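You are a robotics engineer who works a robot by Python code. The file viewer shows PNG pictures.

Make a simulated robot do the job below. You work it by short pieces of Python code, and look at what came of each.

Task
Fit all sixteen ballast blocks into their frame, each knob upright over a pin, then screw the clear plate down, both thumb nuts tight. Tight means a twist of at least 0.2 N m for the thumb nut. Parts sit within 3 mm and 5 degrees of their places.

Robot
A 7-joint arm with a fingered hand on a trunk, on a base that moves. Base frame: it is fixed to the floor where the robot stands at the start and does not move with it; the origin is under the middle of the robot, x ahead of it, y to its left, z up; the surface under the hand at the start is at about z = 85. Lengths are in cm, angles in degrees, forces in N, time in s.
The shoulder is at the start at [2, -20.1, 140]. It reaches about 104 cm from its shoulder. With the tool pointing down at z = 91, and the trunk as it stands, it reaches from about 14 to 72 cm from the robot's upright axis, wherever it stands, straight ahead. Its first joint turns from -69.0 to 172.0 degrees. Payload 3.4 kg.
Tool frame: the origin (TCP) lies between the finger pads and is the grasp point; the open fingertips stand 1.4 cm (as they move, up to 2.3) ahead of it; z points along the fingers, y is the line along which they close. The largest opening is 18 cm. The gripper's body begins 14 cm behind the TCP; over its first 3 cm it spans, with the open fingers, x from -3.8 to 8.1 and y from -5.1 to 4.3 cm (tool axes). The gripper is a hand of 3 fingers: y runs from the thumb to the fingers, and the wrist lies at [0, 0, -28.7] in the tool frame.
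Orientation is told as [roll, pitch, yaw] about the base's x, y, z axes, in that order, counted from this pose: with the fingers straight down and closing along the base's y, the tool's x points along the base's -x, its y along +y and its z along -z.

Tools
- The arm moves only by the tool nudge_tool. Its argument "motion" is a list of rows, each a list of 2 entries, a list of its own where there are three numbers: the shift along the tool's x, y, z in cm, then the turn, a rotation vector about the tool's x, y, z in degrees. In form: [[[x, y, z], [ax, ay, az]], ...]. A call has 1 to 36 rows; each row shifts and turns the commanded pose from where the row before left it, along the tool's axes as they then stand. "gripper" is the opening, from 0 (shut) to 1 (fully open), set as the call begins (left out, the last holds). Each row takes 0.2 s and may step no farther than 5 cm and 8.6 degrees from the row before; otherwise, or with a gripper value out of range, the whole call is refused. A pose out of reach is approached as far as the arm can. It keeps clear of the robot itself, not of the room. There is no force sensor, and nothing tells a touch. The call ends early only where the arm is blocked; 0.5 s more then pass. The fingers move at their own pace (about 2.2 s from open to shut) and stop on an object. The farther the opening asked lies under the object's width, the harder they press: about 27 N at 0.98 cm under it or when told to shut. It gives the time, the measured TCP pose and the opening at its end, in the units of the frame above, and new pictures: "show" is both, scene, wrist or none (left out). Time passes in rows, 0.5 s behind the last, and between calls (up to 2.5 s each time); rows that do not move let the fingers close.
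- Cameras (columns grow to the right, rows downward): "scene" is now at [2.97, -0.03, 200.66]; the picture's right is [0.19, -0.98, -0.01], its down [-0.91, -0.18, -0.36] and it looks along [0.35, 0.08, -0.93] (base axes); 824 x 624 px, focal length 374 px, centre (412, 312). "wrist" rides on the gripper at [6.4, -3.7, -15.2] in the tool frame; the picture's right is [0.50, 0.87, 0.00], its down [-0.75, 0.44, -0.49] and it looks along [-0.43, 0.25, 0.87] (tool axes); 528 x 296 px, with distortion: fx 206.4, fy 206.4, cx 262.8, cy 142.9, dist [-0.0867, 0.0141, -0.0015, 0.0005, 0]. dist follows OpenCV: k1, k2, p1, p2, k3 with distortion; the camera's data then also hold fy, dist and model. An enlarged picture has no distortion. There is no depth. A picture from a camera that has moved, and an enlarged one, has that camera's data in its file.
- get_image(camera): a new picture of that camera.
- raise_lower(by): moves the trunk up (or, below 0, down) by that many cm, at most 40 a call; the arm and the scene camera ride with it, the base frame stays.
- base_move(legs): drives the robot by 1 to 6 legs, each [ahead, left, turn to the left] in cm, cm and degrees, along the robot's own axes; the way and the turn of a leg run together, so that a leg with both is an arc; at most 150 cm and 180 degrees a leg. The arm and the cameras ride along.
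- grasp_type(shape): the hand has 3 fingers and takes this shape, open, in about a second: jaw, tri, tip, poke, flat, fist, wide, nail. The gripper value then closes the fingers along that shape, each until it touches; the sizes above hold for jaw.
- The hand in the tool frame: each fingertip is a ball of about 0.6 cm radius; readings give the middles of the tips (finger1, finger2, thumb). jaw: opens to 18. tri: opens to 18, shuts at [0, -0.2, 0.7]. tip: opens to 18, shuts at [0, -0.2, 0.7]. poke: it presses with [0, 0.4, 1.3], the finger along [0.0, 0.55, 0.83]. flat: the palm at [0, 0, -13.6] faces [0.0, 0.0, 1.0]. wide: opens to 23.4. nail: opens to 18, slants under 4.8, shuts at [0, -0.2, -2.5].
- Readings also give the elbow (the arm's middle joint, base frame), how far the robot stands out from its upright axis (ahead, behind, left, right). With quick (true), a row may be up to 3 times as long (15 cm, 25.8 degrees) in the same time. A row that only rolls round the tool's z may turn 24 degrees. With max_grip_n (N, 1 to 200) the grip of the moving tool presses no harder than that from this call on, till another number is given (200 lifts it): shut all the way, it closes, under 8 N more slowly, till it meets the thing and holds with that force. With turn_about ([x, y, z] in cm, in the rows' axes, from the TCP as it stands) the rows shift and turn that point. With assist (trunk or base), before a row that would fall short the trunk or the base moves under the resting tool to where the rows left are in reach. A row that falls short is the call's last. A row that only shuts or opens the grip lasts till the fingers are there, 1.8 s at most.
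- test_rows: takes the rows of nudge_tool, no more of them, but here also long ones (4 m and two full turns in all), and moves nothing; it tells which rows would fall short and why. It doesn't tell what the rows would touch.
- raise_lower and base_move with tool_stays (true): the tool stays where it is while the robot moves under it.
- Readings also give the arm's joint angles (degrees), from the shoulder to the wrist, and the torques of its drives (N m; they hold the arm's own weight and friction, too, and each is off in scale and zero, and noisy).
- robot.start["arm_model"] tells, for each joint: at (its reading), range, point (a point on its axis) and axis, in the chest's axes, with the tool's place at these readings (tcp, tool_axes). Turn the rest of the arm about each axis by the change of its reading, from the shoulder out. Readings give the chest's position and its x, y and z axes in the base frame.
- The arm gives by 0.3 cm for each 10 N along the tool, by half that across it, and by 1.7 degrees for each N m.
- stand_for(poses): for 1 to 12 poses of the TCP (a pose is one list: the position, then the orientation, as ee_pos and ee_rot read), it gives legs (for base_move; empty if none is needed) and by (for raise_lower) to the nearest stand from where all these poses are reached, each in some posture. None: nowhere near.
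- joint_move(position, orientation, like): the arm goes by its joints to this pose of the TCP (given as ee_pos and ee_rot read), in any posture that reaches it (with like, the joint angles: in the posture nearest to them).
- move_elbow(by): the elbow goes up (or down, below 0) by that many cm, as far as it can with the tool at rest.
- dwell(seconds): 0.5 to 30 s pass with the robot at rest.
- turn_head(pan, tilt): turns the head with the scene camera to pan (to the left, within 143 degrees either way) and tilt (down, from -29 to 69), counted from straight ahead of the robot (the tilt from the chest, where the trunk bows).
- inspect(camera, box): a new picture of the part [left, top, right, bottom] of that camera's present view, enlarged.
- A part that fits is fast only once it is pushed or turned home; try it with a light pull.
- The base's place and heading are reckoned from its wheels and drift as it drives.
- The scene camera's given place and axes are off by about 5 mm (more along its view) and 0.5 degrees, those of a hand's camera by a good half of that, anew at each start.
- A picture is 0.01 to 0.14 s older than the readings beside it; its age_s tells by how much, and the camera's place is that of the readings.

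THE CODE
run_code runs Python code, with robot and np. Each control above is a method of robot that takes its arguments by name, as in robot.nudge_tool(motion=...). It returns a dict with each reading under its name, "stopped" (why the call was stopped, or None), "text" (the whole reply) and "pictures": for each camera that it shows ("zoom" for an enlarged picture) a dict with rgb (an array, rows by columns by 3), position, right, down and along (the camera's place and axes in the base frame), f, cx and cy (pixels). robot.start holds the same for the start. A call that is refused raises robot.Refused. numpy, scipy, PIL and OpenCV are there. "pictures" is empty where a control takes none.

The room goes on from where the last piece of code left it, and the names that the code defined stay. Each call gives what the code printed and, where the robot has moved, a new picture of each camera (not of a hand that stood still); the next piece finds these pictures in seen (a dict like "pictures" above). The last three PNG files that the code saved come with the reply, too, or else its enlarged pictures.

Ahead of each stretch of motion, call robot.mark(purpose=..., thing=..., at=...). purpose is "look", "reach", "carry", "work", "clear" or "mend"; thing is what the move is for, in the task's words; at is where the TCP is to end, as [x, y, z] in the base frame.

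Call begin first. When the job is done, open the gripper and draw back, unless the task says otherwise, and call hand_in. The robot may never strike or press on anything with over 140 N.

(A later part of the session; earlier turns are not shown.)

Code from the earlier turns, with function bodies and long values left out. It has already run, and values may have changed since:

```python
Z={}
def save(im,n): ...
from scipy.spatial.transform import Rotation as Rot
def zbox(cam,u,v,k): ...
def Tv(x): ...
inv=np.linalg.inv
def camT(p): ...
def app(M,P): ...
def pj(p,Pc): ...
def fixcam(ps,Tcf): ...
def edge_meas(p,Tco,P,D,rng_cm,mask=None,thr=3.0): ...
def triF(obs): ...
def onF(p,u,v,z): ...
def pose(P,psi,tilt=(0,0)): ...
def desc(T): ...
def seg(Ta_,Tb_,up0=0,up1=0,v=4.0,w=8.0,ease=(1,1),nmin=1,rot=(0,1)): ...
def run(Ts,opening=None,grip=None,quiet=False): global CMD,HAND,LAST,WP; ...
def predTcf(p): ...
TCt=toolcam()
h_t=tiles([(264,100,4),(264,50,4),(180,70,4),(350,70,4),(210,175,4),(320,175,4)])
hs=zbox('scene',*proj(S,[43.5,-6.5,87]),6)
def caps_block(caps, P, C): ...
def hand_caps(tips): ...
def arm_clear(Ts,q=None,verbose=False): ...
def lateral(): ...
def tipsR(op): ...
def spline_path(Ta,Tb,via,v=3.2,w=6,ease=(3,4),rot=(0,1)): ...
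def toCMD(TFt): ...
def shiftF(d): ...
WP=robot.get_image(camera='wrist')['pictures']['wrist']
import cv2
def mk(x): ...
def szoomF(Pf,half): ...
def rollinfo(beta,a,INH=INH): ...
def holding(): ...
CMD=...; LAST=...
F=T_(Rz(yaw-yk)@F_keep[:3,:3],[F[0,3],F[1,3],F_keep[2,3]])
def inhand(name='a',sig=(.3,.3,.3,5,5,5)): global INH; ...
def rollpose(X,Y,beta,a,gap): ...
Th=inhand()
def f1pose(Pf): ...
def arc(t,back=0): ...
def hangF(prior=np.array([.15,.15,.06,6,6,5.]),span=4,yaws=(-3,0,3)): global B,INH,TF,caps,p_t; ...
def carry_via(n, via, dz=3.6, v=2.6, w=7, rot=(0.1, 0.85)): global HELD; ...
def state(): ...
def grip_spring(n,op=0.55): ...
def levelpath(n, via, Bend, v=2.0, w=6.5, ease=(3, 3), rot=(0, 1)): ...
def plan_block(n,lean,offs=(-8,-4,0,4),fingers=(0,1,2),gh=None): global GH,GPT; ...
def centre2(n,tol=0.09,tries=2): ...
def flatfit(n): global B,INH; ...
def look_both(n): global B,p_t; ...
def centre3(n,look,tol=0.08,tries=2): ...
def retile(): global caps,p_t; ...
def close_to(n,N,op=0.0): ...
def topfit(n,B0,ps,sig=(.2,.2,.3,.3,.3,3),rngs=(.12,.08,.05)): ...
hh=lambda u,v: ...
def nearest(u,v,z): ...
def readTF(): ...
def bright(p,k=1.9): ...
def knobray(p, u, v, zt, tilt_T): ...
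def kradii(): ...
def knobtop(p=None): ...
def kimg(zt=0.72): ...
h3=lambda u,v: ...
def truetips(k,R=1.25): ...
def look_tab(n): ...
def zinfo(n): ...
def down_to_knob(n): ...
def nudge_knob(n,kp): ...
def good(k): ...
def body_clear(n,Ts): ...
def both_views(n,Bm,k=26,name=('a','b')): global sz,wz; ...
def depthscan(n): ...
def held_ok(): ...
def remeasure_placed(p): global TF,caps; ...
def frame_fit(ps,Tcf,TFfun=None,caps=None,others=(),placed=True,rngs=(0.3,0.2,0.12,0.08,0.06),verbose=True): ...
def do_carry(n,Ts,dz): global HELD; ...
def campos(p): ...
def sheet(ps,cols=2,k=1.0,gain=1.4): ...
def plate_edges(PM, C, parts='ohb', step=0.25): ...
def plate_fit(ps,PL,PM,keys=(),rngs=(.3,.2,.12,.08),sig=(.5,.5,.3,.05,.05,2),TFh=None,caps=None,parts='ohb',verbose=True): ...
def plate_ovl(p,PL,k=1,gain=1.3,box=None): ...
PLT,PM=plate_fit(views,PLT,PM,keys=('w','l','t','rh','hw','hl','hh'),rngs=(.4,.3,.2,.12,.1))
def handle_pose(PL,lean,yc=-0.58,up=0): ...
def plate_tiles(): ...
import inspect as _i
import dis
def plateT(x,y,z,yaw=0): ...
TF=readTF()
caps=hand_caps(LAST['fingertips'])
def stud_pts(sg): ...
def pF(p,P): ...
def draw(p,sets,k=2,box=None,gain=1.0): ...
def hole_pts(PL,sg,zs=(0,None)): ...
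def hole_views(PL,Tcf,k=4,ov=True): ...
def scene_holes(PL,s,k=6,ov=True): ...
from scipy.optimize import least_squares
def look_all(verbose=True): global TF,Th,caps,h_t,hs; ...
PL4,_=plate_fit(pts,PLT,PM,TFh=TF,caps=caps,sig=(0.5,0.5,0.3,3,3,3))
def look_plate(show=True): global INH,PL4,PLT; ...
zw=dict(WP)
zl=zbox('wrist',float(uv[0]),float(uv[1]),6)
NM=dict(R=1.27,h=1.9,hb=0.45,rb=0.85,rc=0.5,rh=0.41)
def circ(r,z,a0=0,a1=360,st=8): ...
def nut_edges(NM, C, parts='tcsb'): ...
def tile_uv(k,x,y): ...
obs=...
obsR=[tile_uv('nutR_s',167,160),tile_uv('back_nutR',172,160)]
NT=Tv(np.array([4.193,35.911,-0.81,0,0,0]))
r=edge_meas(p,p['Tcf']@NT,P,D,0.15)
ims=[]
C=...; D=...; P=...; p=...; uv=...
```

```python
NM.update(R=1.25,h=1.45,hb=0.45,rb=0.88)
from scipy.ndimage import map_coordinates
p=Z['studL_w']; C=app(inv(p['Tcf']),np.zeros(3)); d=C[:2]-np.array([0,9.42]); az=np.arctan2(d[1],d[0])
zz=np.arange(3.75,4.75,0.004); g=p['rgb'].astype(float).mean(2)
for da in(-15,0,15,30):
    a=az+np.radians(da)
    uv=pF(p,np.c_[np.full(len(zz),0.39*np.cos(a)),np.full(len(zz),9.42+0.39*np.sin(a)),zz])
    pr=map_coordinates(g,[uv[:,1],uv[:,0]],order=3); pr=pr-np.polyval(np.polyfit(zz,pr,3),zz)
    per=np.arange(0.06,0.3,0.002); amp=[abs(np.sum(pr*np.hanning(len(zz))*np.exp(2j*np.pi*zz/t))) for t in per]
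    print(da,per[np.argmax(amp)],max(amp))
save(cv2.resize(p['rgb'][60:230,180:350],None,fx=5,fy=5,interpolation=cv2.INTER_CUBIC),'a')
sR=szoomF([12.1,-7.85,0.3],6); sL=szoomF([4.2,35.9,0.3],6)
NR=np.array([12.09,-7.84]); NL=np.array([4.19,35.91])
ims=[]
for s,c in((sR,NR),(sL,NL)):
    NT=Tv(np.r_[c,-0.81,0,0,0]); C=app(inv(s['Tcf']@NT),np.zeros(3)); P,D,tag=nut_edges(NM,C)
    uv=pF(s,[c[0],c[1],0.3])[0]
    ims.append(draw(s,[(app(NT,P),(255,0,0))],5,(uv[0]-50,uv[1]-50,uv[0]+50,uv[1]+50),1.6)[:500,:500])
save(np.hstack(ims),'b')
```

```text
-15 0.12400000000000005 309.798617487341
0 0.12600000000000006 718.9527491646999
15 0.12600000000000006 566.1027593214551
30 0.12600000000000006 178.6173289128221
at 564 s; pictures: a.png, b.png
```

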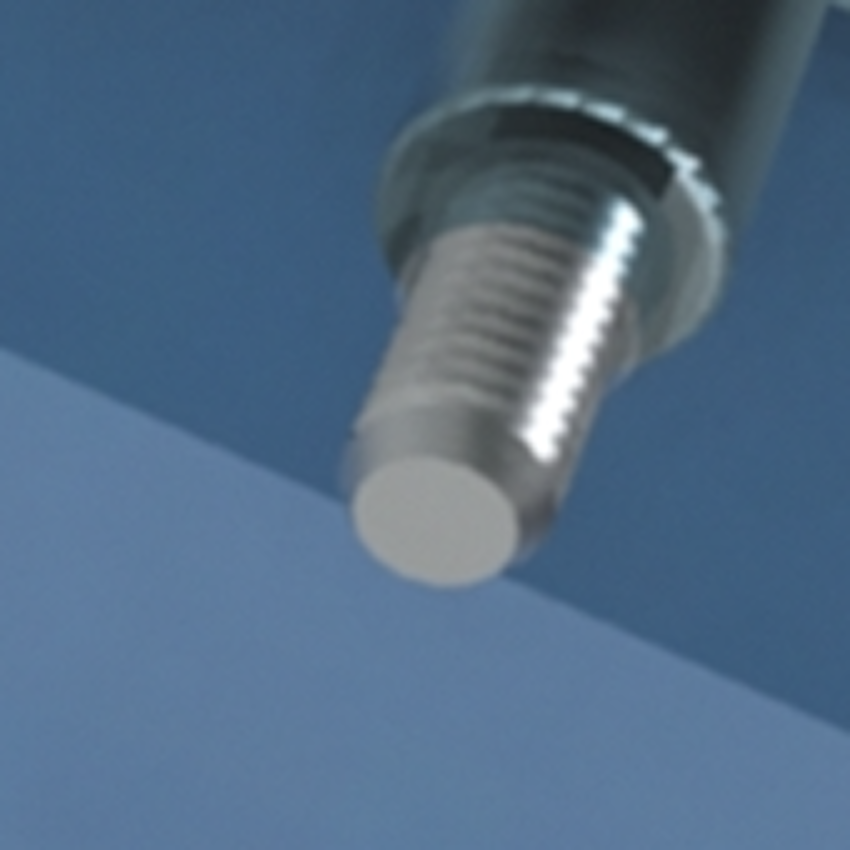

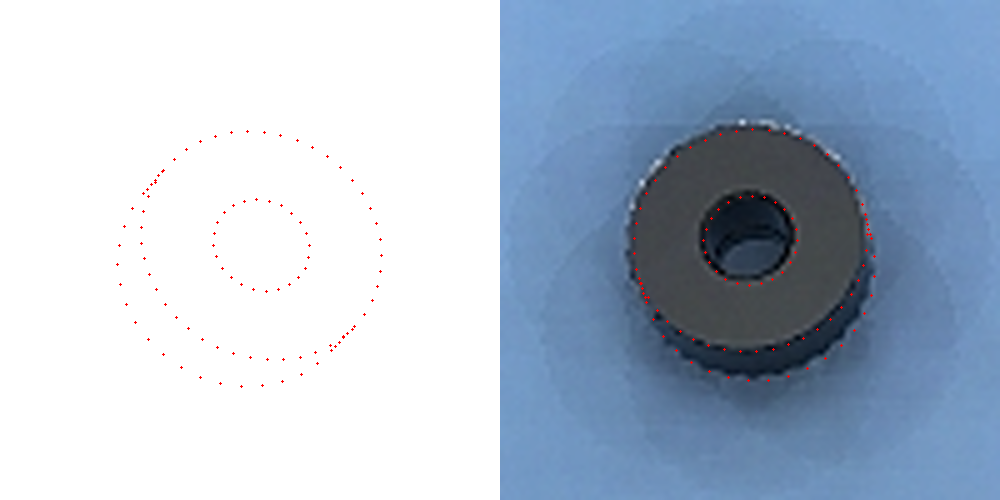

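```python
PLS=PL4.copy(); ZP=3.37+PM['t']
print(hand_caps(tipsR(3.6))[:4])
def box_d(P,lo,hi):
    d=np.maximum(np.maximum(np.array(lo)-P,P-np.array(hi)),0); return np.linalg.norm(d,axis=1)
def cyl_d(P,c,r,z0,z1):
    dr=np.maximum(np.hypot(P[:,0]-c[0],P[:,1]-c[1])-r,0); dz=np.maximum(np.maximum(z0-P[:,2],P[:,2]-z1),0); return np.hypot(dr,dz)
def clear2(Ts,op,nuts=()):
    cp=hand_caps(tipsR(op)); out={}
    X=TF@inv(CMD)
    for i,T in enumerate(Ts):
        Tf=X@T
        for c in cp:
            a,b,r=c[0],c[1],c[2]
            P=app(Tf,np.linspace(a,b,8))
            for nm,d in (('plate',box_d(P,(-7,-10.6,3.37),(7,10.6,ZP))),('handle',box_d(P,(-.8,-3.5,3.9),(.8,3.5,6.32))),('frame',box_d(P,(-8.05,-10.6,-1),(8.05,10.6,1.05))),('table',P[:,2]+0.81),('studL',cyl_d(P,(0,9.42),.4,3,4.9)),('studR',cyl_d(P,(0,-9.42),.4,3,4.9)))+tuple(('nut%d'%j,cyl_d(P,n_[:2],1.27,n_[2],n_[2]+1.45)) for j,n_ in enumerate(nuts)):
                m=d.min()-r
                if nm not in out or m<out[nm][0]: out[nm]=(round(float(m),2),i)
    return out
ZG=1.0+0.7   # TCP above the nut's underside
def nut_pose(c,zu,psi,up=0,off=(0,-0.05)):
    T=pose(np.array([c[0],c[1],zu+ZG+up]),psi)
    T[:3,3]-=T[:3,:3]@np.array([off[0],off[1],0]); return T
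tgF=nut_pose(NR,-0.81,210,1.4)
tg=F@tgF
print(desc(CMD),desc(tg))
a=desc(CMD)[:3]; b=desc(tg)[:3]
via=[a+np.array([0.1,-0.05,2.0]),a+np.array([2.5,-1.6,3.6]),a+np.array([9.5,-5.8,2.6]),b+np.array([-0.3,0.2,2.4])]
Ts=spline_path(CMD,tg,via,v=2.2,w=8.2,ease=(3,4),rot=(0.1,0.92))
for T in Ts: print(np.round(desc(inv(F)@T),2))
print(clear2(Ts,3.6,[(NR[0],NR[1],-0.81)])); print(arm_clear(Ts))
```

```text
[(array([2.13, 1.23, 0.7 ]), array([ 4.382,  2.53 , -2.8  ]), 0.62), (array([2.823, 1.63 , 0.664]), array([3.185, 1.839, 0.102]), 1.05), (array([ 4.382,  2.53 , -2.8  ]), array([ 5.442,  3.142, -7.8  ]), 0.85), (array([ 5.442,  3.142, -7.8  ]), array([  2.425,   1.4  , -15.5  ]), 1.05)]
[42.546 -5.731 91.599 89.888  0.348 -3.623] [ 55.503 -13.654  88.118 210.195  -0.003  -0.029]
[-0.87  0.13  6.5  89.69  0.34 -3.6 ]
[-0.65 -0.01  7.91 89.85  0.34 -3.59]
[ 0.08 -0.49  8.7  98.01  0.32 -3.35]
[  1.01  -1.09   9.17 106.18   0.29  -3.1 ]
[  1.99  -1.72   9.45 114.34   0.27  -2.86]
[  3.    -2.34   9.6  122.51   0.25  -2.62]
[  4.02  -2.97   9.65 130.67   0.22  -2.37]
[  5.05  -3.59   9.58 138.84   0.2   -2.13]
[  6.07  -4.19   9.4  147.     0.18  -1.88]
[  7.07  -4.79   9.12 155.17   0.15  -1.64]
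[  8.04  -5.37   8.71 163.33   0.13  -1.39]
[  8.96  -5.92   8.19 171.5    0.11  -1.15]
[  9.82  -6.45   7.54 179.66   0.09  -0.91]
[ 10.6   -6.92   6.76 187.82   0.06  -0.66]
[ 11.27  -7.34   5.86 195.99   0.04  -0.42]
[ 11.77  -7.65   4.82 204.15   0.02  -0.17]
[ 12.    -7.8    3.93 210.     0.     0.  ]
[ 12.1   -7.87   2.84 210.     0.     0.  ]
[ 12.12  -7.88   2.29 210.     0.     0.  ]
{'plate': (0.85, 0), 'handle': (0.21, 0), 'frame': (1.45, 18), 'table': (1.42, 18), 'studL': (5.43, 0), 'studR': (4.8, 4), 'nut0': (0.87, 18)}
(np.float64(44.4), np.float64(15.3), array([  68.,   59.,  -96.,  100., -106.,   67.,  -72.]))
at 564 s; pictures: none, as the robot has not moved
```

```python
robot.mark(purpose='clear',thing='clear plate',at=[float(x) for x in CMD[:3,3]])
run([CMD.copy()],opening=3.6,grip=12,quiet=True)
HELD=False
print(LAST['opening'],LAST['fingertips'])
robot.mark(purpose='reach',thing='right thumb nut',at=[float(x) for x in (F@nut_pose(NR,-0.81,210))[:3,3]])
run(Ts)
TF=readTF(); print(desc(TF))
s=szoomF([3,-3,3],5); save(s['rgb'],'b')
```

```text
3.68 [[2.06, 1.15, 0.69], [-2.18, 1.19, 0.78], [0.0, -2.52, 0.73]]
t 569.8 open 3.67 cmd [ 55.503 -13.654  88.118 210.195  -0.003  -0.029] hand-cmd [ 0.007  0.004 -0.037  0.03   0.28   0.366]
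   q [69.6, 58.7, -96.9, 100.4, -105.6, 68.4, -71.0] tq [16.0, 4.53, 8.38, 2.07, 0.65, -0.16, 0.1] tips [[2.06, 1.15, 0.69], [-2.18, 1.19, 0.78], [0.0, -2.52, 0.73]] trunk 4.0
[ 12.118  -7.881   2.253 210.018   0.278   0.319]
at 570 s; pictures: scene, wrist, b.png
```

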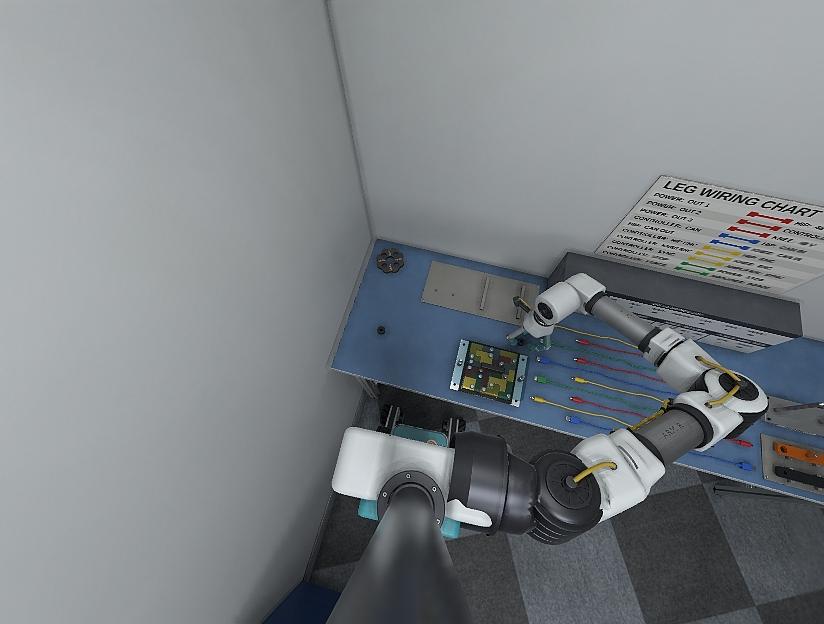

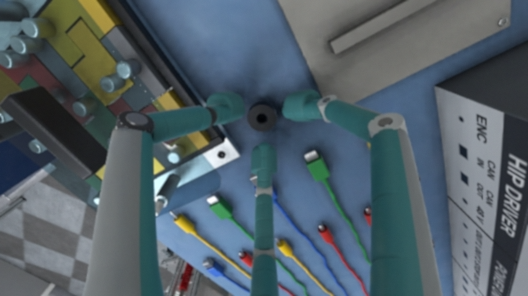

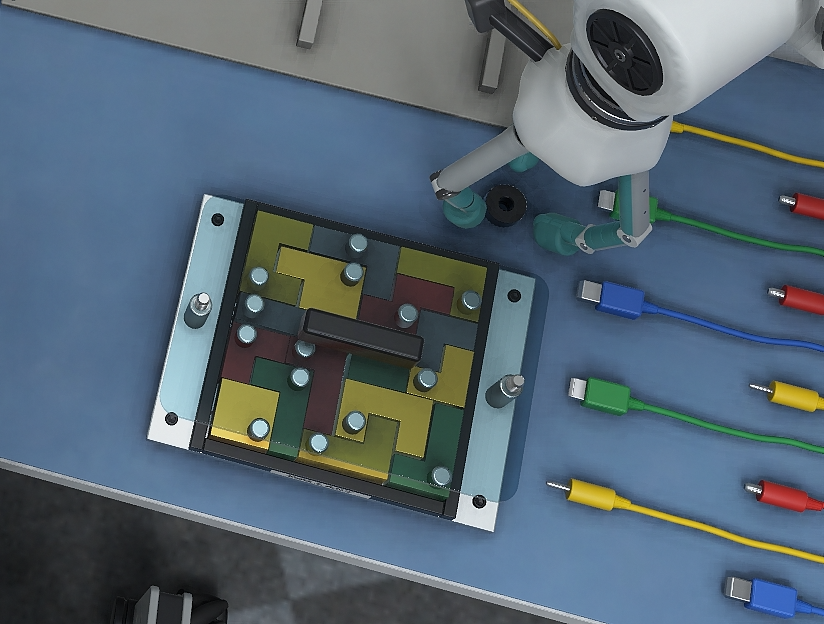

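```python
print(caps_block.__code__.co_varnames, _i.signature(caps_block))
def nut_fit(ps,NT,sig=(1,1,0.05,0.3,0.3),parts='tcsb',rngs=(0.25,0.15,0.08,0.05),TFh=None,caps=None,keys=(),verbose=True,NM_=None):
    M=dict(NM_ or NM); NT0=NT.copy(); x=np.zeros(5+len(keys))
    def mk(x):
        T=NT0.copy(); T[:3,3]=NT0[:3,3]+x[:3]
        T[:3,:3]=Rot.from_rotvec(np.radians([x[3],x[4],0])).as_matrix()@NT0[:3,:3]
        # turn about the mid-height
        T[:3,3]+=NT0[:3,2]*1.0-T[:3,2]*1.0
        m=dict(M)
        for k,v in zip(keys,x[5:]): m[k]=M[k]+v
        return T,m
    for rng in rngs:
        T,m=mk(x); obs=[]
        for p in ps:
            C=app(inv(p['Tcf']@T),np.zeros(3)); P,D,tag=nut_edges(m,C,parts)
            ok=np.ones(len(P),bool)
            if caps is not None:
                Ct=app(inv(TFh)@inv(p['Tcf']),np.zeros(3)); ok=~caps_block(Ct,app(inv(TFh)@T,P),caps)
            ii=np.where(ok)[0]
            idx,uv,nn=edge_meas(p,p['Tcf']@T,P[ii],D[ii],rng)
            obs.append((p,C,ii[idx],uv,nn,p['f']/np.linalg.norm(C),tag))
        def fun(x):
            T,m=mk(x); r=[]
            for p,C,ii,uv,nn,sc,tag in obs:
                P,_,_=nut_edges(m,C,parts)
                w=np.where(tag[ii]=='c',1.3,1.0)
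                r.append(w*((pj(p,app(p['Tcf']@T,P[ii]))-uv)*nn).sum(1)/sc/0.015)
            r.append(x[:5]/np.array(sig)); r.append(x[5:]/0.1)
            return np.concatenate(r)
        x=least_squares(fun,x,loss='soft_l1',f_scale=1.0).x
    T,m=mk(x); r=fun(x)[:-len(x)]
    if verbose: print('nut fit n',[len(o[2]) for o in obs],'inl',round(float(np.mean(abs(r)<2)),2),'pos',np.round(T[:3,3],3),'axis',np.round(np.degrees(T[:2,2]),1),{k:round(float(m[k]),3) for k in keys})
    return T,m
def wzoom(P,Tcf,k=6):
    zw=dict(WP); fixcam([zw],Tcf); uv=pF(zw,P)[0]
    z=zbox('wrist',float(np.clip(uv[0],0,527)),float(np.clip(uv[1],0,295)),k); fixcam([z],Tcf); return z
def nut_ovl(p,NT,size=520,half=2.4,extra=(),ov=True,gam=0.65):
    C=app(inv(p['Tcf']@NT),np.zeros(3)); P,D,tag=nut_edges(NM,C,'tcsbu')
    uv=pF(p,app(NT,np.array([0,0,0.7])))[0]; h=int(p['f']*half/np.linalg.norm(C))
    q=dict(p); q['rgb']=(255*(p['rgb']/255.)**gam).astype(np.uint8)
    H,W=p['rgb'].shape[:2]; h=min(h,H//2)
    x0=int(np.clip(uv[0]-h,0,W-2*h)); y0=int(np.clip(uv[1]-h,0,H-2*h))
    im=draw(q,([(app(NT,P),(255,0,0))]+list(extra)) if ov else [],max(1,round(size/2/h)),(x0,y0,x0+2*h,y0+2*h))
    return cv2.resize(im,(size,size))
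look_all()
NT=Tv(np.r_[NR,-0.81,0,0,0])
zn=wzoom(app(NT,np.array([0,0,0.9])),Th,5)
NT1,m=nut_fit([zn],NT,TFh=TF,caps=caps,keys=('R','rc','hb'))
print('in tool',app(inv(TF)@NT1,np.array([0,0,1.0])))
sn=szoomF(app(NT,np.array([0,0,0.9])),6)
NT2,m=nut_fit([sn],NT,parts='tc',TFh=TF,caps=caps)
save(np.hstack([nut_ovl(zn,NT1),nut_ovl(sn,NT2)]),'a')
```

```text
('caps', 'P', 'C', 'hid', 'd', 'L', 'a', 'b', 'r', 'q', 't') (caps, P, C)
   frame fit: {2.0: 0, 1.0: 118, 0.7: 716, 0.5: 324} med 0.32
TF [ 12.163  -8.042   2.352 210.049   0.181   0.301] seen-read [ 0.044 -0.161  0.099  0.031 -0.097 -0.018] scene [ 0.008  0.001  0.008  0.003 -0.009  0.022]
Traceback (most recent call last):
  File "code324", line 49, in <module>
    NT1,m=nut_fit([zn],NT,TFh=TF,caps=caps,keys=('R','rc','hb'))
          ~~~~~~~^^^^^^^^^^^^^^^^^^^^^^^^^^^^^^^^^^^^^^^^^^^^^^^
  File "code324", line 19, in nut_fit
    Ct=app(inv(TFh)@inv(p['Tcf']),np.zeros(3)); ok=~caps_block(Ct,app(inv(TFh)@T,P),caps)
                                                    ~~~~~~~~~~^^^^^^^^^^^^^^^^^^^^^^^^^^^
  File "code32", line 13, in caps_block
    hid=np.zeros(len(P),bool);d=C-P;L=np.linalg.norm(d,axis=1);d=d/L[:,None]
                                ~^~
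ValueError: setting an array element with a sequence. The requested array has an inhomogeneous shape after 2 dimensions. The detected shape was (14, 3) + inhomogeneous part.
at 570 s; pictures: 3634_zoom.png, 3636_zoom.png, 3637_zoom.png
```

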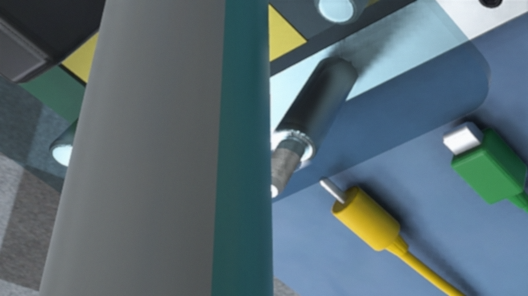

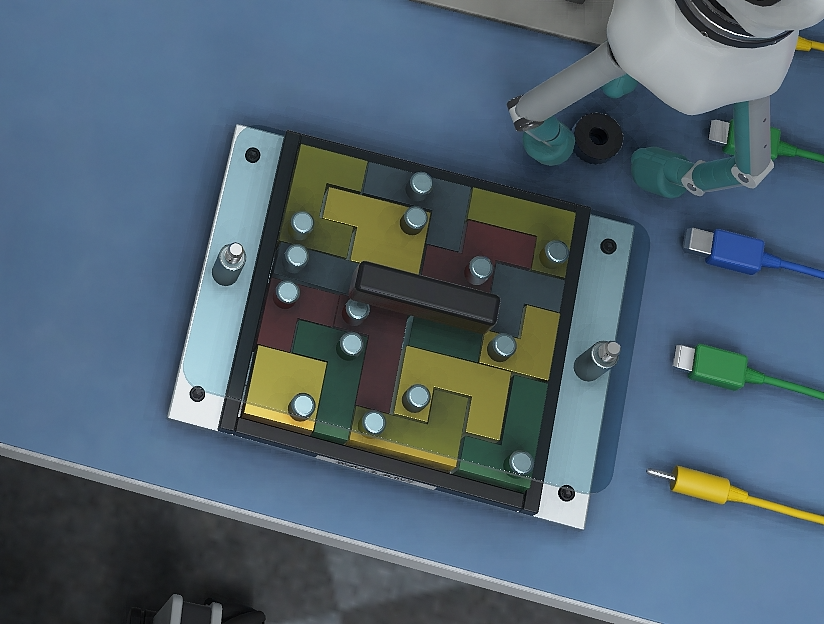

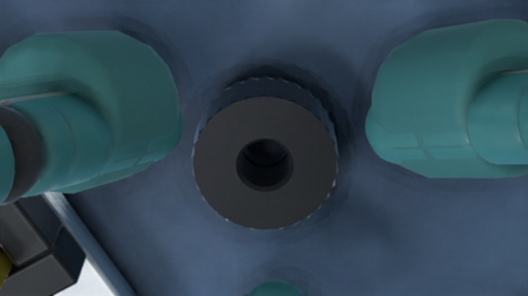

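```python
_cb=caps_block
def nut_fit(ps,NT,sig=(1,1,0.05,0.3,0.3),parts='tcsb',rngs=(0.25,0.15,0.08,0.05),TFh=None,caps=None,keys=(),verbose=True,NM_=None):
    M=dict(NM_ or NM); NT0=NT.copy(); x=np.zeros(5+len(keys))
    def mk(x):
        T=NT0.copy(); T[:3,3]=NT0[:3,3]+x[:3]
        T[:3,:3]=Rot.from_rotvec(np.radians([x[3],x[4],0])).as_matrix()@NT0[:3,:3]
        T[:3,3]+=NT0[:3,2]*1.0-T[:3,2]*1.0
        m=dict(M)
        for k,v in zip(keys,x[5:]): m[k]=M[k]+v
        return T,m
    for rng in rngs:
        T,m=mk(x); obs=[]
        for p in ps:
            C=app(inv(p['Tcf']@T),np.zeros(3)); P,D,tag=nut_edges(m,C,parts)
            ok=np.ones(len(P),bool)
            if caps is not None:
                Ct=app(inv(TFh)@inv(p['Tcf']),np.zeros(3)); ok=~caps_block(caps,app(inv(TFh)@T,P),Ct)
            ii=np.where(ok)[0]
            idx,uv,nn=edge_meas(p,p['Tcf']@T,P[ii],D[ii],rng)
            obs.append((p,C,ii[idx],uv,nn,p['f']/np.linalg.norm(C),tag))
        def fun(x):
            T,m=mk(x); r=[]
            for p,C,ii,uv,nn,sc,tag in obs:
                P,_,_=nut_edges(m,C,parts)
                w=np.where(tag[ii]=='c',1.3,1.0)
                r.append(w*((pj(p,app(p['Tcf']@T,P[ii]))-uv)*nn).sum(1)/sc/0.015)
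            r.append(x[:5]/np.array(sig)); r.append(x[5:]/0.1)
            return np.concatenate(r)
        x=least_squares(fun,x,loss='soft_l1',f_scale=1.0).x
    T,m=mk(x); r=fun(x)[:-len(x)]
    if verbose: print('nut fit n',[len(o[2]) for o in obs],'inl',round(float(np.mean(abs(r)<2)),2),'pos',np.round(T[:3,3],3),'axis',np.round(np.degrees(T[:2,2]),1),{k:round(float(m[k]),3) for k in keys})
    return T,m
sn=szoomF(app(NT,np.array([0,0,0.9])),6)
NT1,m=nut_fit([zn],NT,sig=(1,1,0.005,0.03,0.03),keys=('R','rc','hb'))
NT2,m=nut_fit([sn],NT,sig=(1,1,0.005,0.03,0.03),parts='tc',TFh=TF,caps=caps)
NT3,m=nut_fit([zn,sn],NT,sig=(1,1,0.3,0.03,0.03),keys=('R','rc','hb'))
print('in tool',app(inv(TF)@NT1,np.array([0,0,1.0])))
save(np.hstack([nut_ovl(zn,NT1),nut_ovl(sn,NT2)]),'a')
```

```text
nut fit n [89] inl 0.97 pos [12.056 -7.856 -0.81 ] axis [-0.  0.] {'R': 1.255, 'rc': 0.503, 'hb': 0.388}
nut fit n [68] inl 0.66 pos [12.079 -7.821 -0.81 ] axis [ 0. -0.] {}
nut fit n [94, 93] inl 0.78 pos [12.067 -7.827 -0.757] axis [-0. -0.] {'R': 1.251, 'rc': 0.495, 'hb': 0.428}
in tool [ 0.007 -0.202  2.163]
at 570 s; pictures: a.png
```

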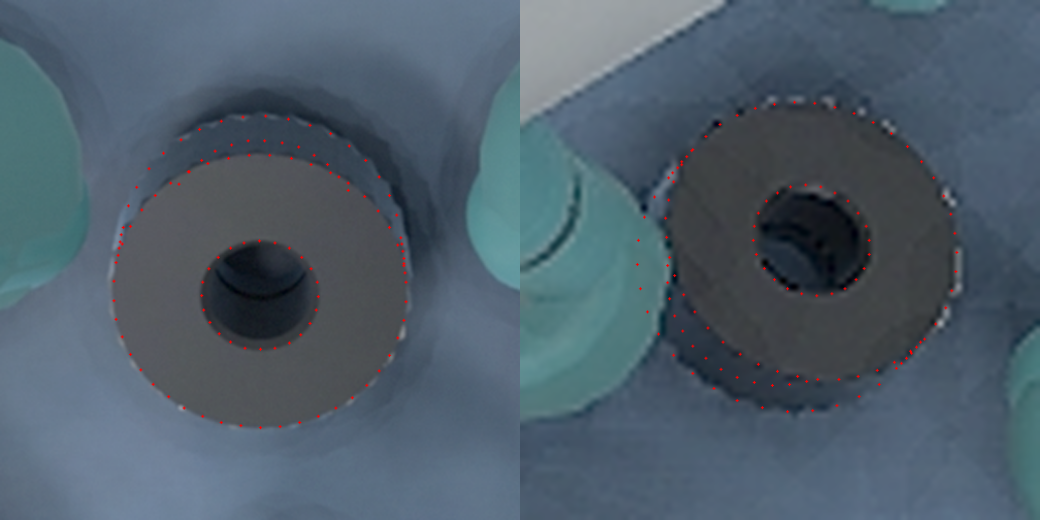

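```python
NM.update(h=1.48,hb=0.44)
NT1,m=nut_fit([zn],NT,sig=(1,1,0.005,0.03,0.03))
NR=NT1[:2,3].copy()
tg=toCMD(nut_pose(NR,-0.81,210))
print(desc(tg)-desc(CMD))
run(seg(CMD,tg,v=0.55,w=1,ease=(2,2)))
TF=readTF(); zn=wzoom(app(NT1,np.array([0,0,0.9])),predTcf(WP),5)
NTw,m=nut_fit([zn],NT1,sig=(1,1,0.1,0.03,0.03))
print('in tool',app(inv(TF)@NTw,np.array([0,0,1.0])))
look_all(); zn=wzoom(app(NT1,np.array([0,0,0.9])),Th,5)
NTw,m=nut_fit([zn],NT1,sig=(1,1,0.01,0.03,0.03))
print('in tool',app(inv(TF)@NTw,np.array([0,0,1.0])))
save(zn['rgb'],'a')
```

```text
nut fit n [90] inl 0.97 pos [12.064 -7.843 -0.808] axis [-0. -0.] {}
[-0.066  0.151 -1.463 -0.049 -0.18  -0.301]
t 571.0 open 3.67 cmd [ 55.437 -13.503  86.655 210.146  -0.183  -0.33 ] hand-cmd [ 0.01  -0.092 -0.04   0.013  0.2    0.129]
   q [68.3, 57.9, -97.4, 99.7, -107.4, 67.0, -70.0] tq [16.15, 3.54, 7.95, 2.43, 0.68, -0.17, 0.07] tips [[2.06, 1.15, 0.69], [-2.18, 1.19, 0.78], [0.0, -2.52, 0.73]] trunk 4.0
nut fit n [98] inl 0.89 pos [12.071 -7.74  -0.745] axis [-0.  0.] {}
in tool [ 0.055 -0.067  0.532]
   frame fit: {2.0: 0, 1.0: 93, 0.7: 359, 0.5: 166} med 0.32
TF [ 12.068  -7.9     0.814 209.964  -0.107  -0.261] seen-read [ 0.013 -0.074  0.027  0.012 -0.123 -0.043] scene [ 0.003  0.002  0.008  0.003 -0.008  0.017]
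nut fit n [98] inl 0.88 pos [12.072 -7.835 -0.772] axis [-0.  0.] {}
in tool [ 0.034 -0.057  0.586]
at 571 s; pictures: scene, wrist, a.png
```

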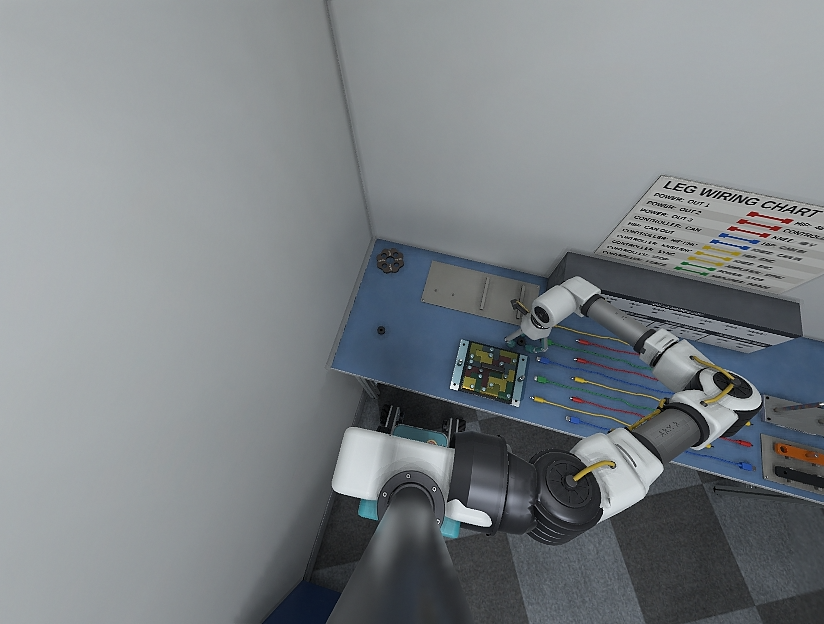

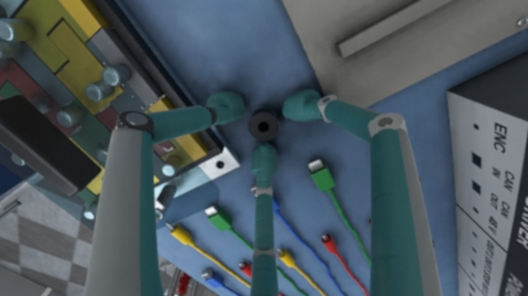

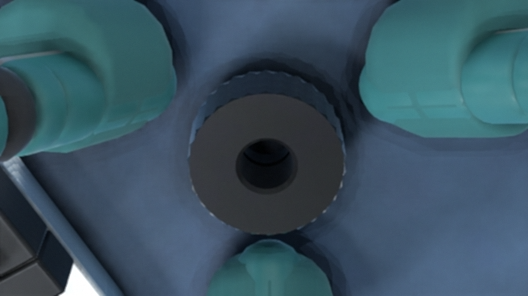

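```python
run([CMD.copy()],opening=0,grip=2)
run([CMD.copy()],opening=0,grip=10)
print(lateral())
def nut_in_hand(NTprev,sig=(0.5,0.5,0.3,4,4),show=True):
    global zn,caps
    caps=hand_caps(LAST['fingertips'])
    Tcf=TCt@inv(TF)
    zn=wzoom(app(NTprev,np.array([0,0,0.9])),Tcf,5)
    T,m=nut_fit([zn],NTprev,sig=sig,TFh=TF,caps=caps)
    print('   nut mid in tool',np.round(app(inv(TF)@T,np.array([0,0,1.0])),3),'axis in tool',np.round(np.degrees((inv(TF)@T)[:2,2]),1))
    return T
look_all()
NTw=nut_in_hand(NTw)
save(np.hstack([nut_ovl(zn,NTw),nut_ovl(zn,NTw,ov=False)]),'a')
```

```text
t 572.0 open 2.2 cmd [ 55.437 -13.503  86.655 210.146  -0.183  -0.33 ] hand-cmd [-0.003 -0.06  -0.033  0.053  0.218  0.117]
   q [68.3, 57.9, -97.4, 99.7, -107.4, 67.0, -70.0] tq [16.2, 4.57, 8.35, 1.95, 0.63, -0.1, 0.05] tips [[1.59, 0.93, 0.69], [-1.49, 0.86, 0.79], [-0.04, -1.7, 0.72]] trunk 4.0
t 572.7 open 2.36 cmd [ 55.437 -13.503  86.655 210.146  -0.183  -0.33 ] hand-cmd [-0.003 -0.07  -0.053  0.045  0.216  0.113]
   q [68.2, 57.9, -97.4, 99.7, -107.4, 66.9, -70.0] tq [16.11, 4.41, 8.51, 2.44, 0.77, -0.11, 0.05] tips [[1.46, 0.94, 0.67], [-1.52, 0.85, 0.69], [-0.1, -1.5, 0.62]] trunk 4.0
[-0.08 -0.02  0.1 ]
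   frame fit: {2.0: 0, 1.0: 86, 0.7: 391, 0.5: 173} med 0.31
TF [ 12.067  -7.878   0.798 210.009  -0.079  -0.262] seen-read [ 0.024 -0.074  0.023  0.025 -0.111 -0.028] scene [ 0.003  0.001  0.007  0.003 -0.008  0.019]
nut fit n [84] inl 0.88 pos [12.206 -7.871 -0.616] axis [-0.6 -0.9] {}
   nut mid in tool [0.105 0.069 0.414] axis in tool [-0.8  0.6]
at 573 s; pictures: scene, wrist, a.png
```

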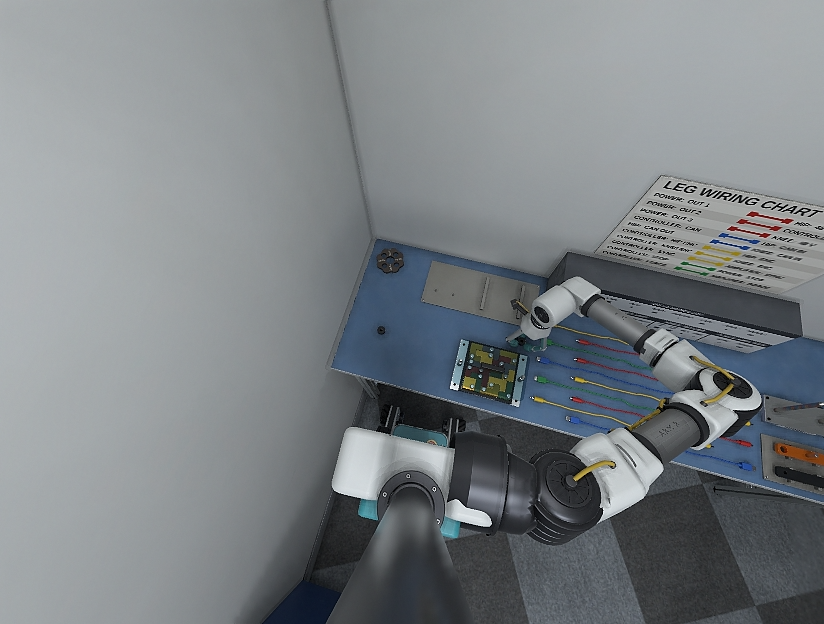

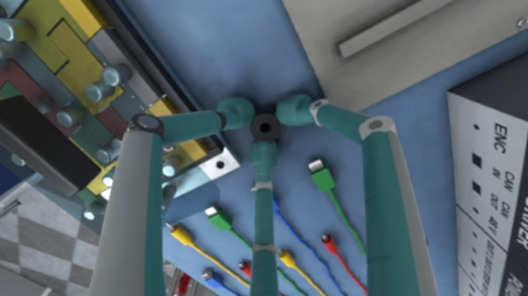

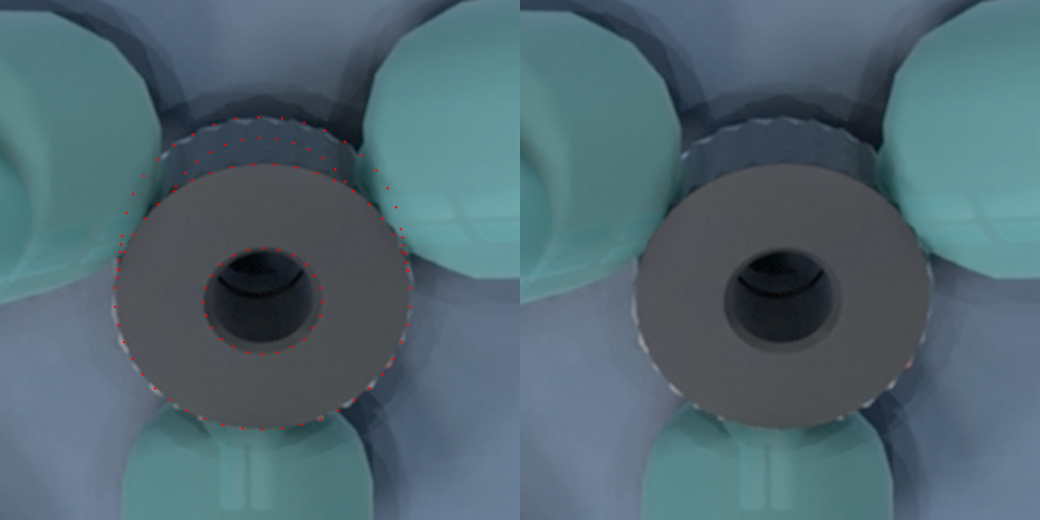

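```python
sn=szoomF(app(NTw,np.array([0,0,0.9])),6)
NTj,m=nut_fit([zn,sn],NTw,sig=(.5,.5,.3,3,3),parts='tc',TFh=TF,caps=caps)
print(app(inv(TF)@NTj,np.array([0,0,1.0])))
NIN=inv(TF)@NTj; HELD=True
SR=np.array([0,-9.42]); SL=np.array([0,9.42])
def hand_for(c,zu,psi,NIN,tilt=(0,0)):
    T=pose(np.zeros(3),psi,tilt); u=app(T@NIN,np.zeros(3)); T[:3,3]+=np.array([c[0],c[1],zu])-u; return T
for psi in (300,310,320):
    tg=F@hand_for(SR,5.5,psi,NIN)
    a=desc(CMD)[:3]; b=desc(tg)[:3]
    via=[a+np.array([-0.1,0,2.5]),a+np.array([-1.6,-0.2,6.2]),a*0.45+b*0.55+np.array([0,0,4.1])]
    Ts=spline_path(CMD,tg,via,v=2.0,w=8.2,ease=(3,4),rot=(0.05,0.95))
    print(psi,len(Ts),arm_clear(Ts))
for T in Ts: print(np.round(desc(inv(F)@T),2))
print(clear2(Ts,2.4))
```

```text
nut fit n [68, 68] inl 0.72 pos [12.136 -7.909 -0.72 ] axis [ 1.1 -0.8] {}
[0.051 0.081 0.518]
300 15 (np.float64(51.4), np.float64(15.5), array([  75.,   73., -104.,  124., -110.,   69., -151.]))
310 16 (np.float64(51.4), np.float64(15.5), array([  75.,   73., -105.,  124., -110.,   69., -161.]))
320 17 (np.float64(51.4), np.float64(15.5), array([  76.,   73., -105.,  124., -110.,   69., -171.]))
[ 12.05  -7.73   1.48 209.95  -0.18  -0.3 ]
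[ 12.03  -7.73   2.36 214.46  -0.17  -0.29]
[ 11.93  -7.73   3.52 222.54  -0.16  -0.27]
[ 11.7   -7.76   4.66 230.63  -0.15  -0.24]
[ 11.32  -7.81   5.76 238.71  -0.13  -0.22]
[ 10.71  -7.89   6.75 246.8   -0.12  -0.2 ]
[  9.84  -8.02   7.5  254.88  -0.11  -0.18]
[  8.79  -8.18   7.99 262.97  -0.09  -0.16]
[  7.67  -8.35   8.25 271.06  -0.08  -0.13]
[  6.52  -8.53   8.35 279.14  -0.07  -0.11]
[  5.37  -8.71   8.33 287.23  -0.05  -0.09]
[  4.23  -8.88   8.19 295.31  -0.04  -0.07]
[  3.1   -9.04   7.96 303.4   -0.03  -0.05]
[  1.98  -9.2    7.66 311.48  -0.01  -0.02]
[  1.16  -9.32   7.41 317.55  -0.    -0.01]
[  0.46  -9.42   7.17 320.     0.     0.  ]
[ -0.01  -9.49   7.02 320.     0.     0.  ]
{'plate': (1.31, 4), 'handle': (2.11, 13), 'frame': (1.45, 0), 'table': (0.54, 0), 'studL': (14.23, 0), 'studR': (1.24, 16)}
at 573 s; pictures: 3666_zoom.png
```

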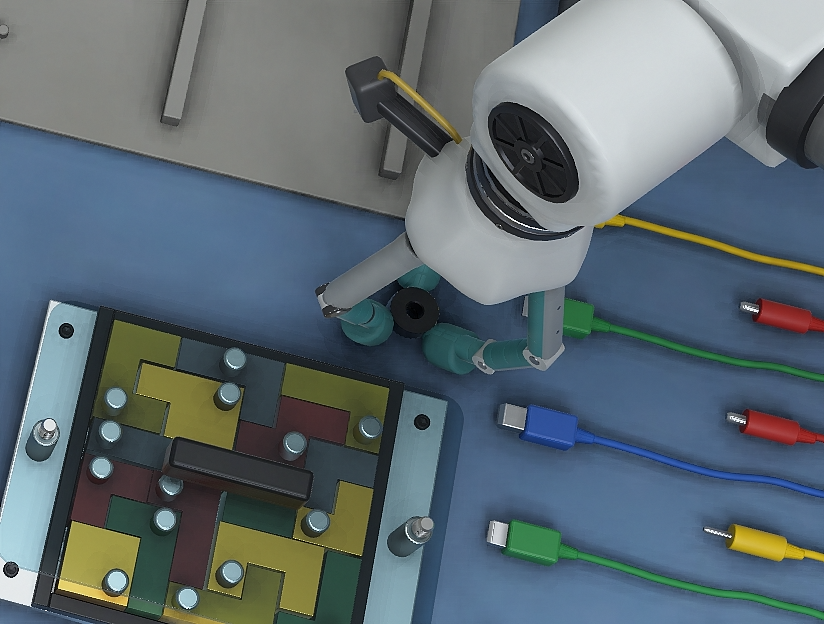

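```python
tg=F@hand_for(SR,5.5,308,NIN)
a=desc(CMD)[:3]; b=desc(tg)[:3]
via=[a+np.array([-0.1,0,2.5]),a+np.array([-1.6,-0.2,6.2]),a*0.45+b*0.55+np.array([0,0,4.3]),b+np.array([1.2,0.15,0.9])]
Ts=spline_path(CMD,tg,via,v=2.0,w=8.2,ease=(3,4),rot=(0.05,0.95))
print(len(Ts),clear2(Ts,2.4))
robot.mark(purpose='carry',thing='right thumb nut',at=[float(x) for x in (F@hand_for(SR,4.6,308,NIN))[:3,3]])
run(Ts)
look_all()
NTw=nut_in_hand(TF@NIN)
sn=szoomF([0,-9.42,5.5],6)
save(np.hstack([nut_ovl(zn,NTw,extra=[(stud_pts(-1),(0,255,0))]),nut_ovl(sn,NTw,half=4,extra=[(stud_pts(-1),(0,255,0))])]),'a')
```

```text
16 {'plate': (1.37, 15), 'handle': (2.11, 15), 'frame': (1.45, 0), 'table': (0.52, 0), 'studL': (14.22, 0), 'studR': (1.24, 15)}
t 576.4 open 2.3 cmd [ 43.371 -15.297  92.84  308.195  -0.003  -0.029] hand-cmd [ 0.029 -0.164 -0.06  -0.04   0.134  0.063]
   q [73.1, 72.5, -101.8, 124.4, -111.1, 70.5, -158.0] tq [10.76, 3.83, 7.42, 3.1, 0.76, -0.08, 0.1] tips [[1.46, 0.94, 0.67], [-1.36, 0.94, 0.69], [-0.08, -1.61, 0.68]] trunk 4.0
   frame fit: {2.0: 0, 1.0: 249, 0.7: 1117, 0.5: 609} med 0.24
TF [  0.032  -9.683   7.008 307.962   0.221  -0.023] seen-read [ 0.021 -0.032  0.051  0.015  0.042 -0.089] scene [-0.003  0.     0.011 -0.001 -0.008  0.021]
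nut fit n [81] inl 0.88 pos [ 0.062 -9.621  5.504] axis [-1.1  2.1] {}
   nut mid in tool [0.069 0.068 0.505] axis in tool [2.5 0.6]
at 576 s; pictures: scene, wrist, a.png
```

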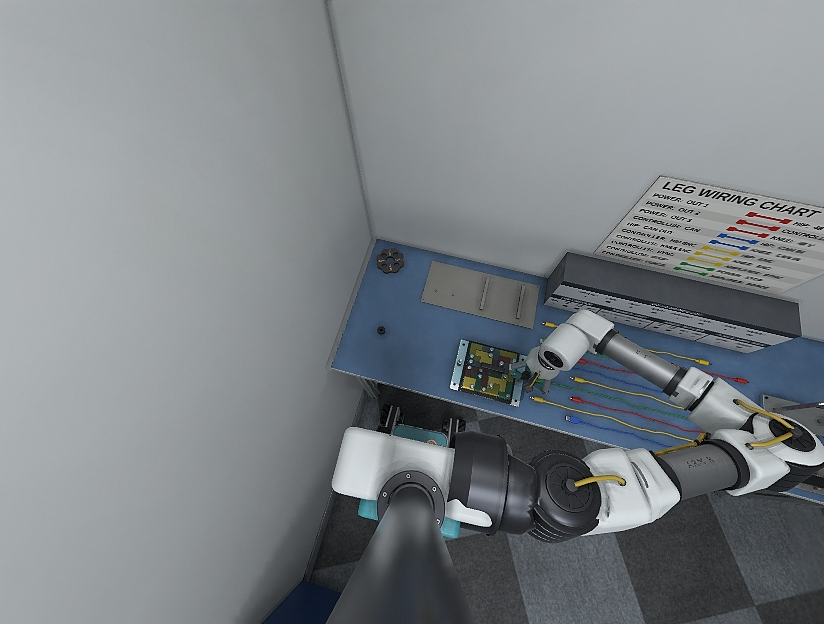

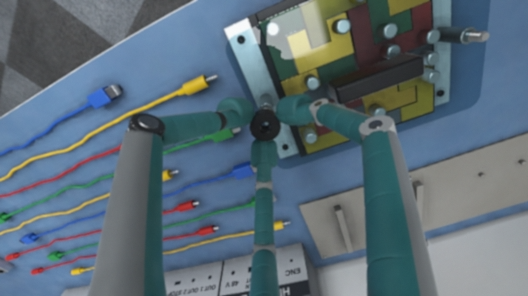

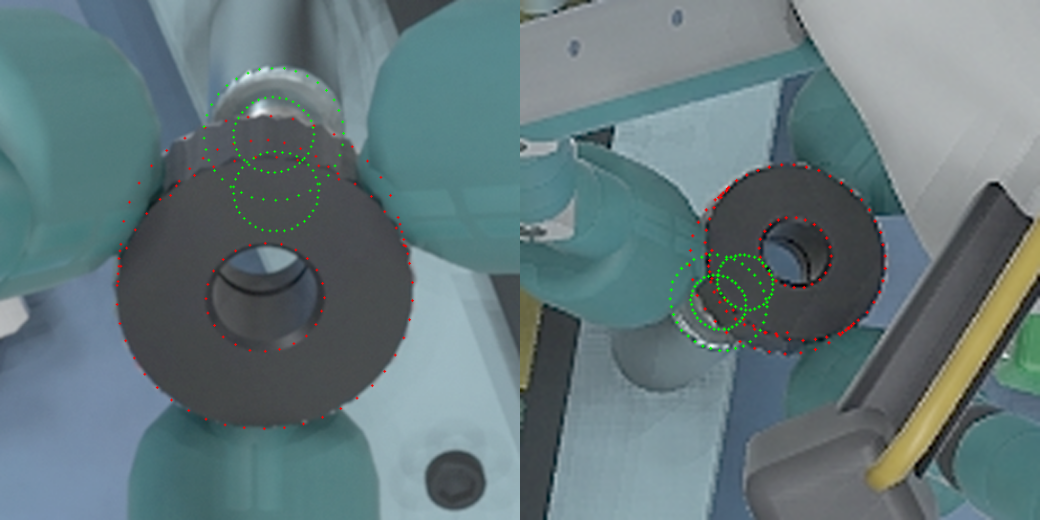

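```python
sn['Tcf']=inv(camT(sn))@camT(hs)@hs['Tcf']
NTj,m=nut_fit([zn,sn],NTw,sig=(.5,.5,.3,4,4),parts='tcb',TFh=TF,caps=caps)
print(app(inv(TF)@NTj,np.array([0,0,1.0])))
NIN=inv(TF)@NTj
tg=toCMD(hand_for(SR,4.98,308,NIN))
print(desc(tg)-desc(CMD))
```

```text
nut fit n [75, 61] inl 0.68 pos [ 0.075 -9.642  5.443] axis [-0.2  2.6] {}
[0.043 0.083 0.566]
[-0.075  0.226 -0.464  0.038 -0.222  0.022]
at 576 s; pictures: none, as the robot has not moved
```

```python
run(seg(CMD,tg,v=0.25,w=1,ease=(1,1)))
def look_nut(c,sig=(.5,.5,.3,4,4),parts='tcb',use_scene=True,NT0=None):
    global NTj,sn
    look_all()
    sg=1 if c[1]>0 else -1
    T=nut_in_hand(TF@NIN if NT0 is None else NT0,sig=sig)
    sn=szoomF([c[0],c[1],5.5],6); sn['Tcf']=inv(camT(sn))@camT(hs)@hs['Tcf']
    NTj=T
    if use_scene:
        NTj,m=nut_fit([zn,sn],T,sig=sig,parts=parts,TFh=TF,caps=caps)
        print('   joint: mid in tool',np.round(app(inv(TF)@NTj,np.array([0,0,1.0])),3))
    save(np.hstack([nut_ovl(zn,NTj,extra=[(stud_pts(sg),(0,255,0))]),nut_ovl(sn,NTj,half=4,extra=[(stud_pts(sg),(0,255,0))])]),'a')
look_nut(SR)
```

```text
t 577.3 open 2.32 cmd [ 43.296 -15.071  92.376 308.233  -0.225  -0.006] hand-cmd [ 0.157 -0.09   0.056 -0.173  0.397  0.087]
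   q [75.6, 71.5, -104.9, 124.1, -111.1, 69.5, -157.1] tq [11.01, 2.63, 6.62, 3.17, 0.71, -0.16, 0.09] tips [[1.46, 0.94, 0.67], [-1.49, 0.79, 0.63], [-0.02, -1.6, 0.7]] trunk 4.0
   frame fit: {2.0: 0, 1.0: 230, 0.7: 1116, 0.5: 583} med 0.25
TF [  0.1    -9.391   6.566 307.93    0.231  -0.003] seen-read [ 0.035 -0.039 -0.044  0.078  0.01  -0.115] scene [ 0.008  0.001  0.011 -0.    -0.008  0.021]
nut fit n [79] inl 0.78 pos [ 0.134 -9.317  5.052] axis [-0.3  0.9] {}
   nut mid in tool [0.052 0.076 0.514] axis in tool [1.1 0.4]
nut fit n [73, 61] inl 0.69 pos [ 0.151 -9.323  5.012] axis [-0.1  0.7] {}
   joint: mid in tool [0.031 0.087 0.555]
at 577 s; pictures: scene, wrist, a.png
```

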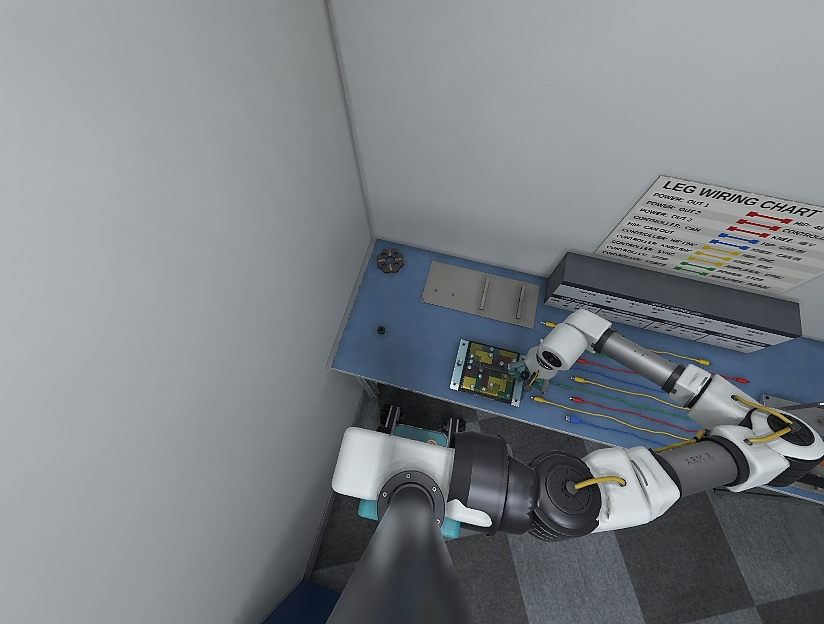

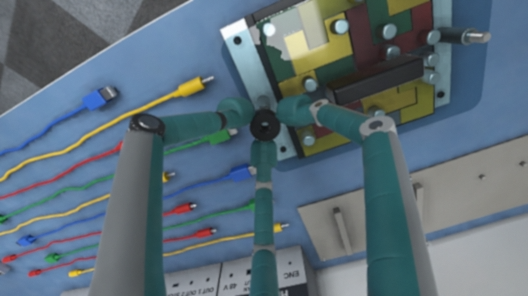

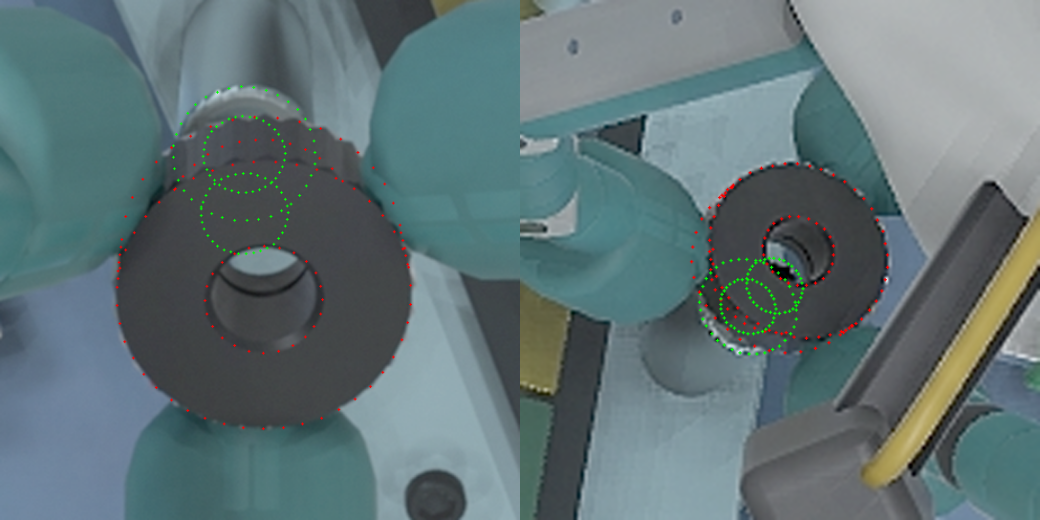

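```python
NIN=inv(TF)@NTj
Ts=[shiftF([-0.1,-0.07,-0.02]),shiftF([-0.15,-0.1,-0.08]),shiftF([-0.15,-0.1,-0.2]),shiftF([-0.15,-0.1,-0.32]),shiftF([-0.15,-0.1,-0.42])]
run(Ts)
look_nut(SR)
```

```text
t 578.8 open 2.28 cmd [ 43.146 -15.172  91.956 308.233  -0.225  -0.006] hand-cmd [-0.078 -0.151  0.027 -0.115  0.404  0.078]
   q [75.0, 71.6, -105.1, 124.2, -111.8, 69.0, -156.8] tq [9.65, 3.96, 6.39, 3.76, 1.24, 0.22, 0.1] tips [[1.42, 1.06, 0.73], [-1.46, 0.96, 0.69], [0.0, -1.52, 0.61]] trunk 4.0
   frame fit: {2.0: 0, 1.0: 218, 0.7: 1097, 0.5: 569} med 0.25
TF [ -0.151  -9.488   6.112 307.906   0.232  -0.044] seen-read [ 0.17   0.024 -0.049 -0.004  0.003 -0.147] scene [ 0.002  0.009  0.011 -0.    -0.007  0.031]
nut fit n [80] inl 0.95 pos [-0.011 -9.419  4.616] axis [-2.1  1.7] {}
   nut mid in tool [0.013 0.139 0.498] axis in tool [ 2.8 -0.5]
nut fit n [74, 62] inl 0.76 pos [-0.001 -9.413  4.58 ] axis [-1.8  1.3] {}
   joint: mid in tool [0.003 0.151 0.533]
at 579 s; pictures: scene, wrist, a.png
```

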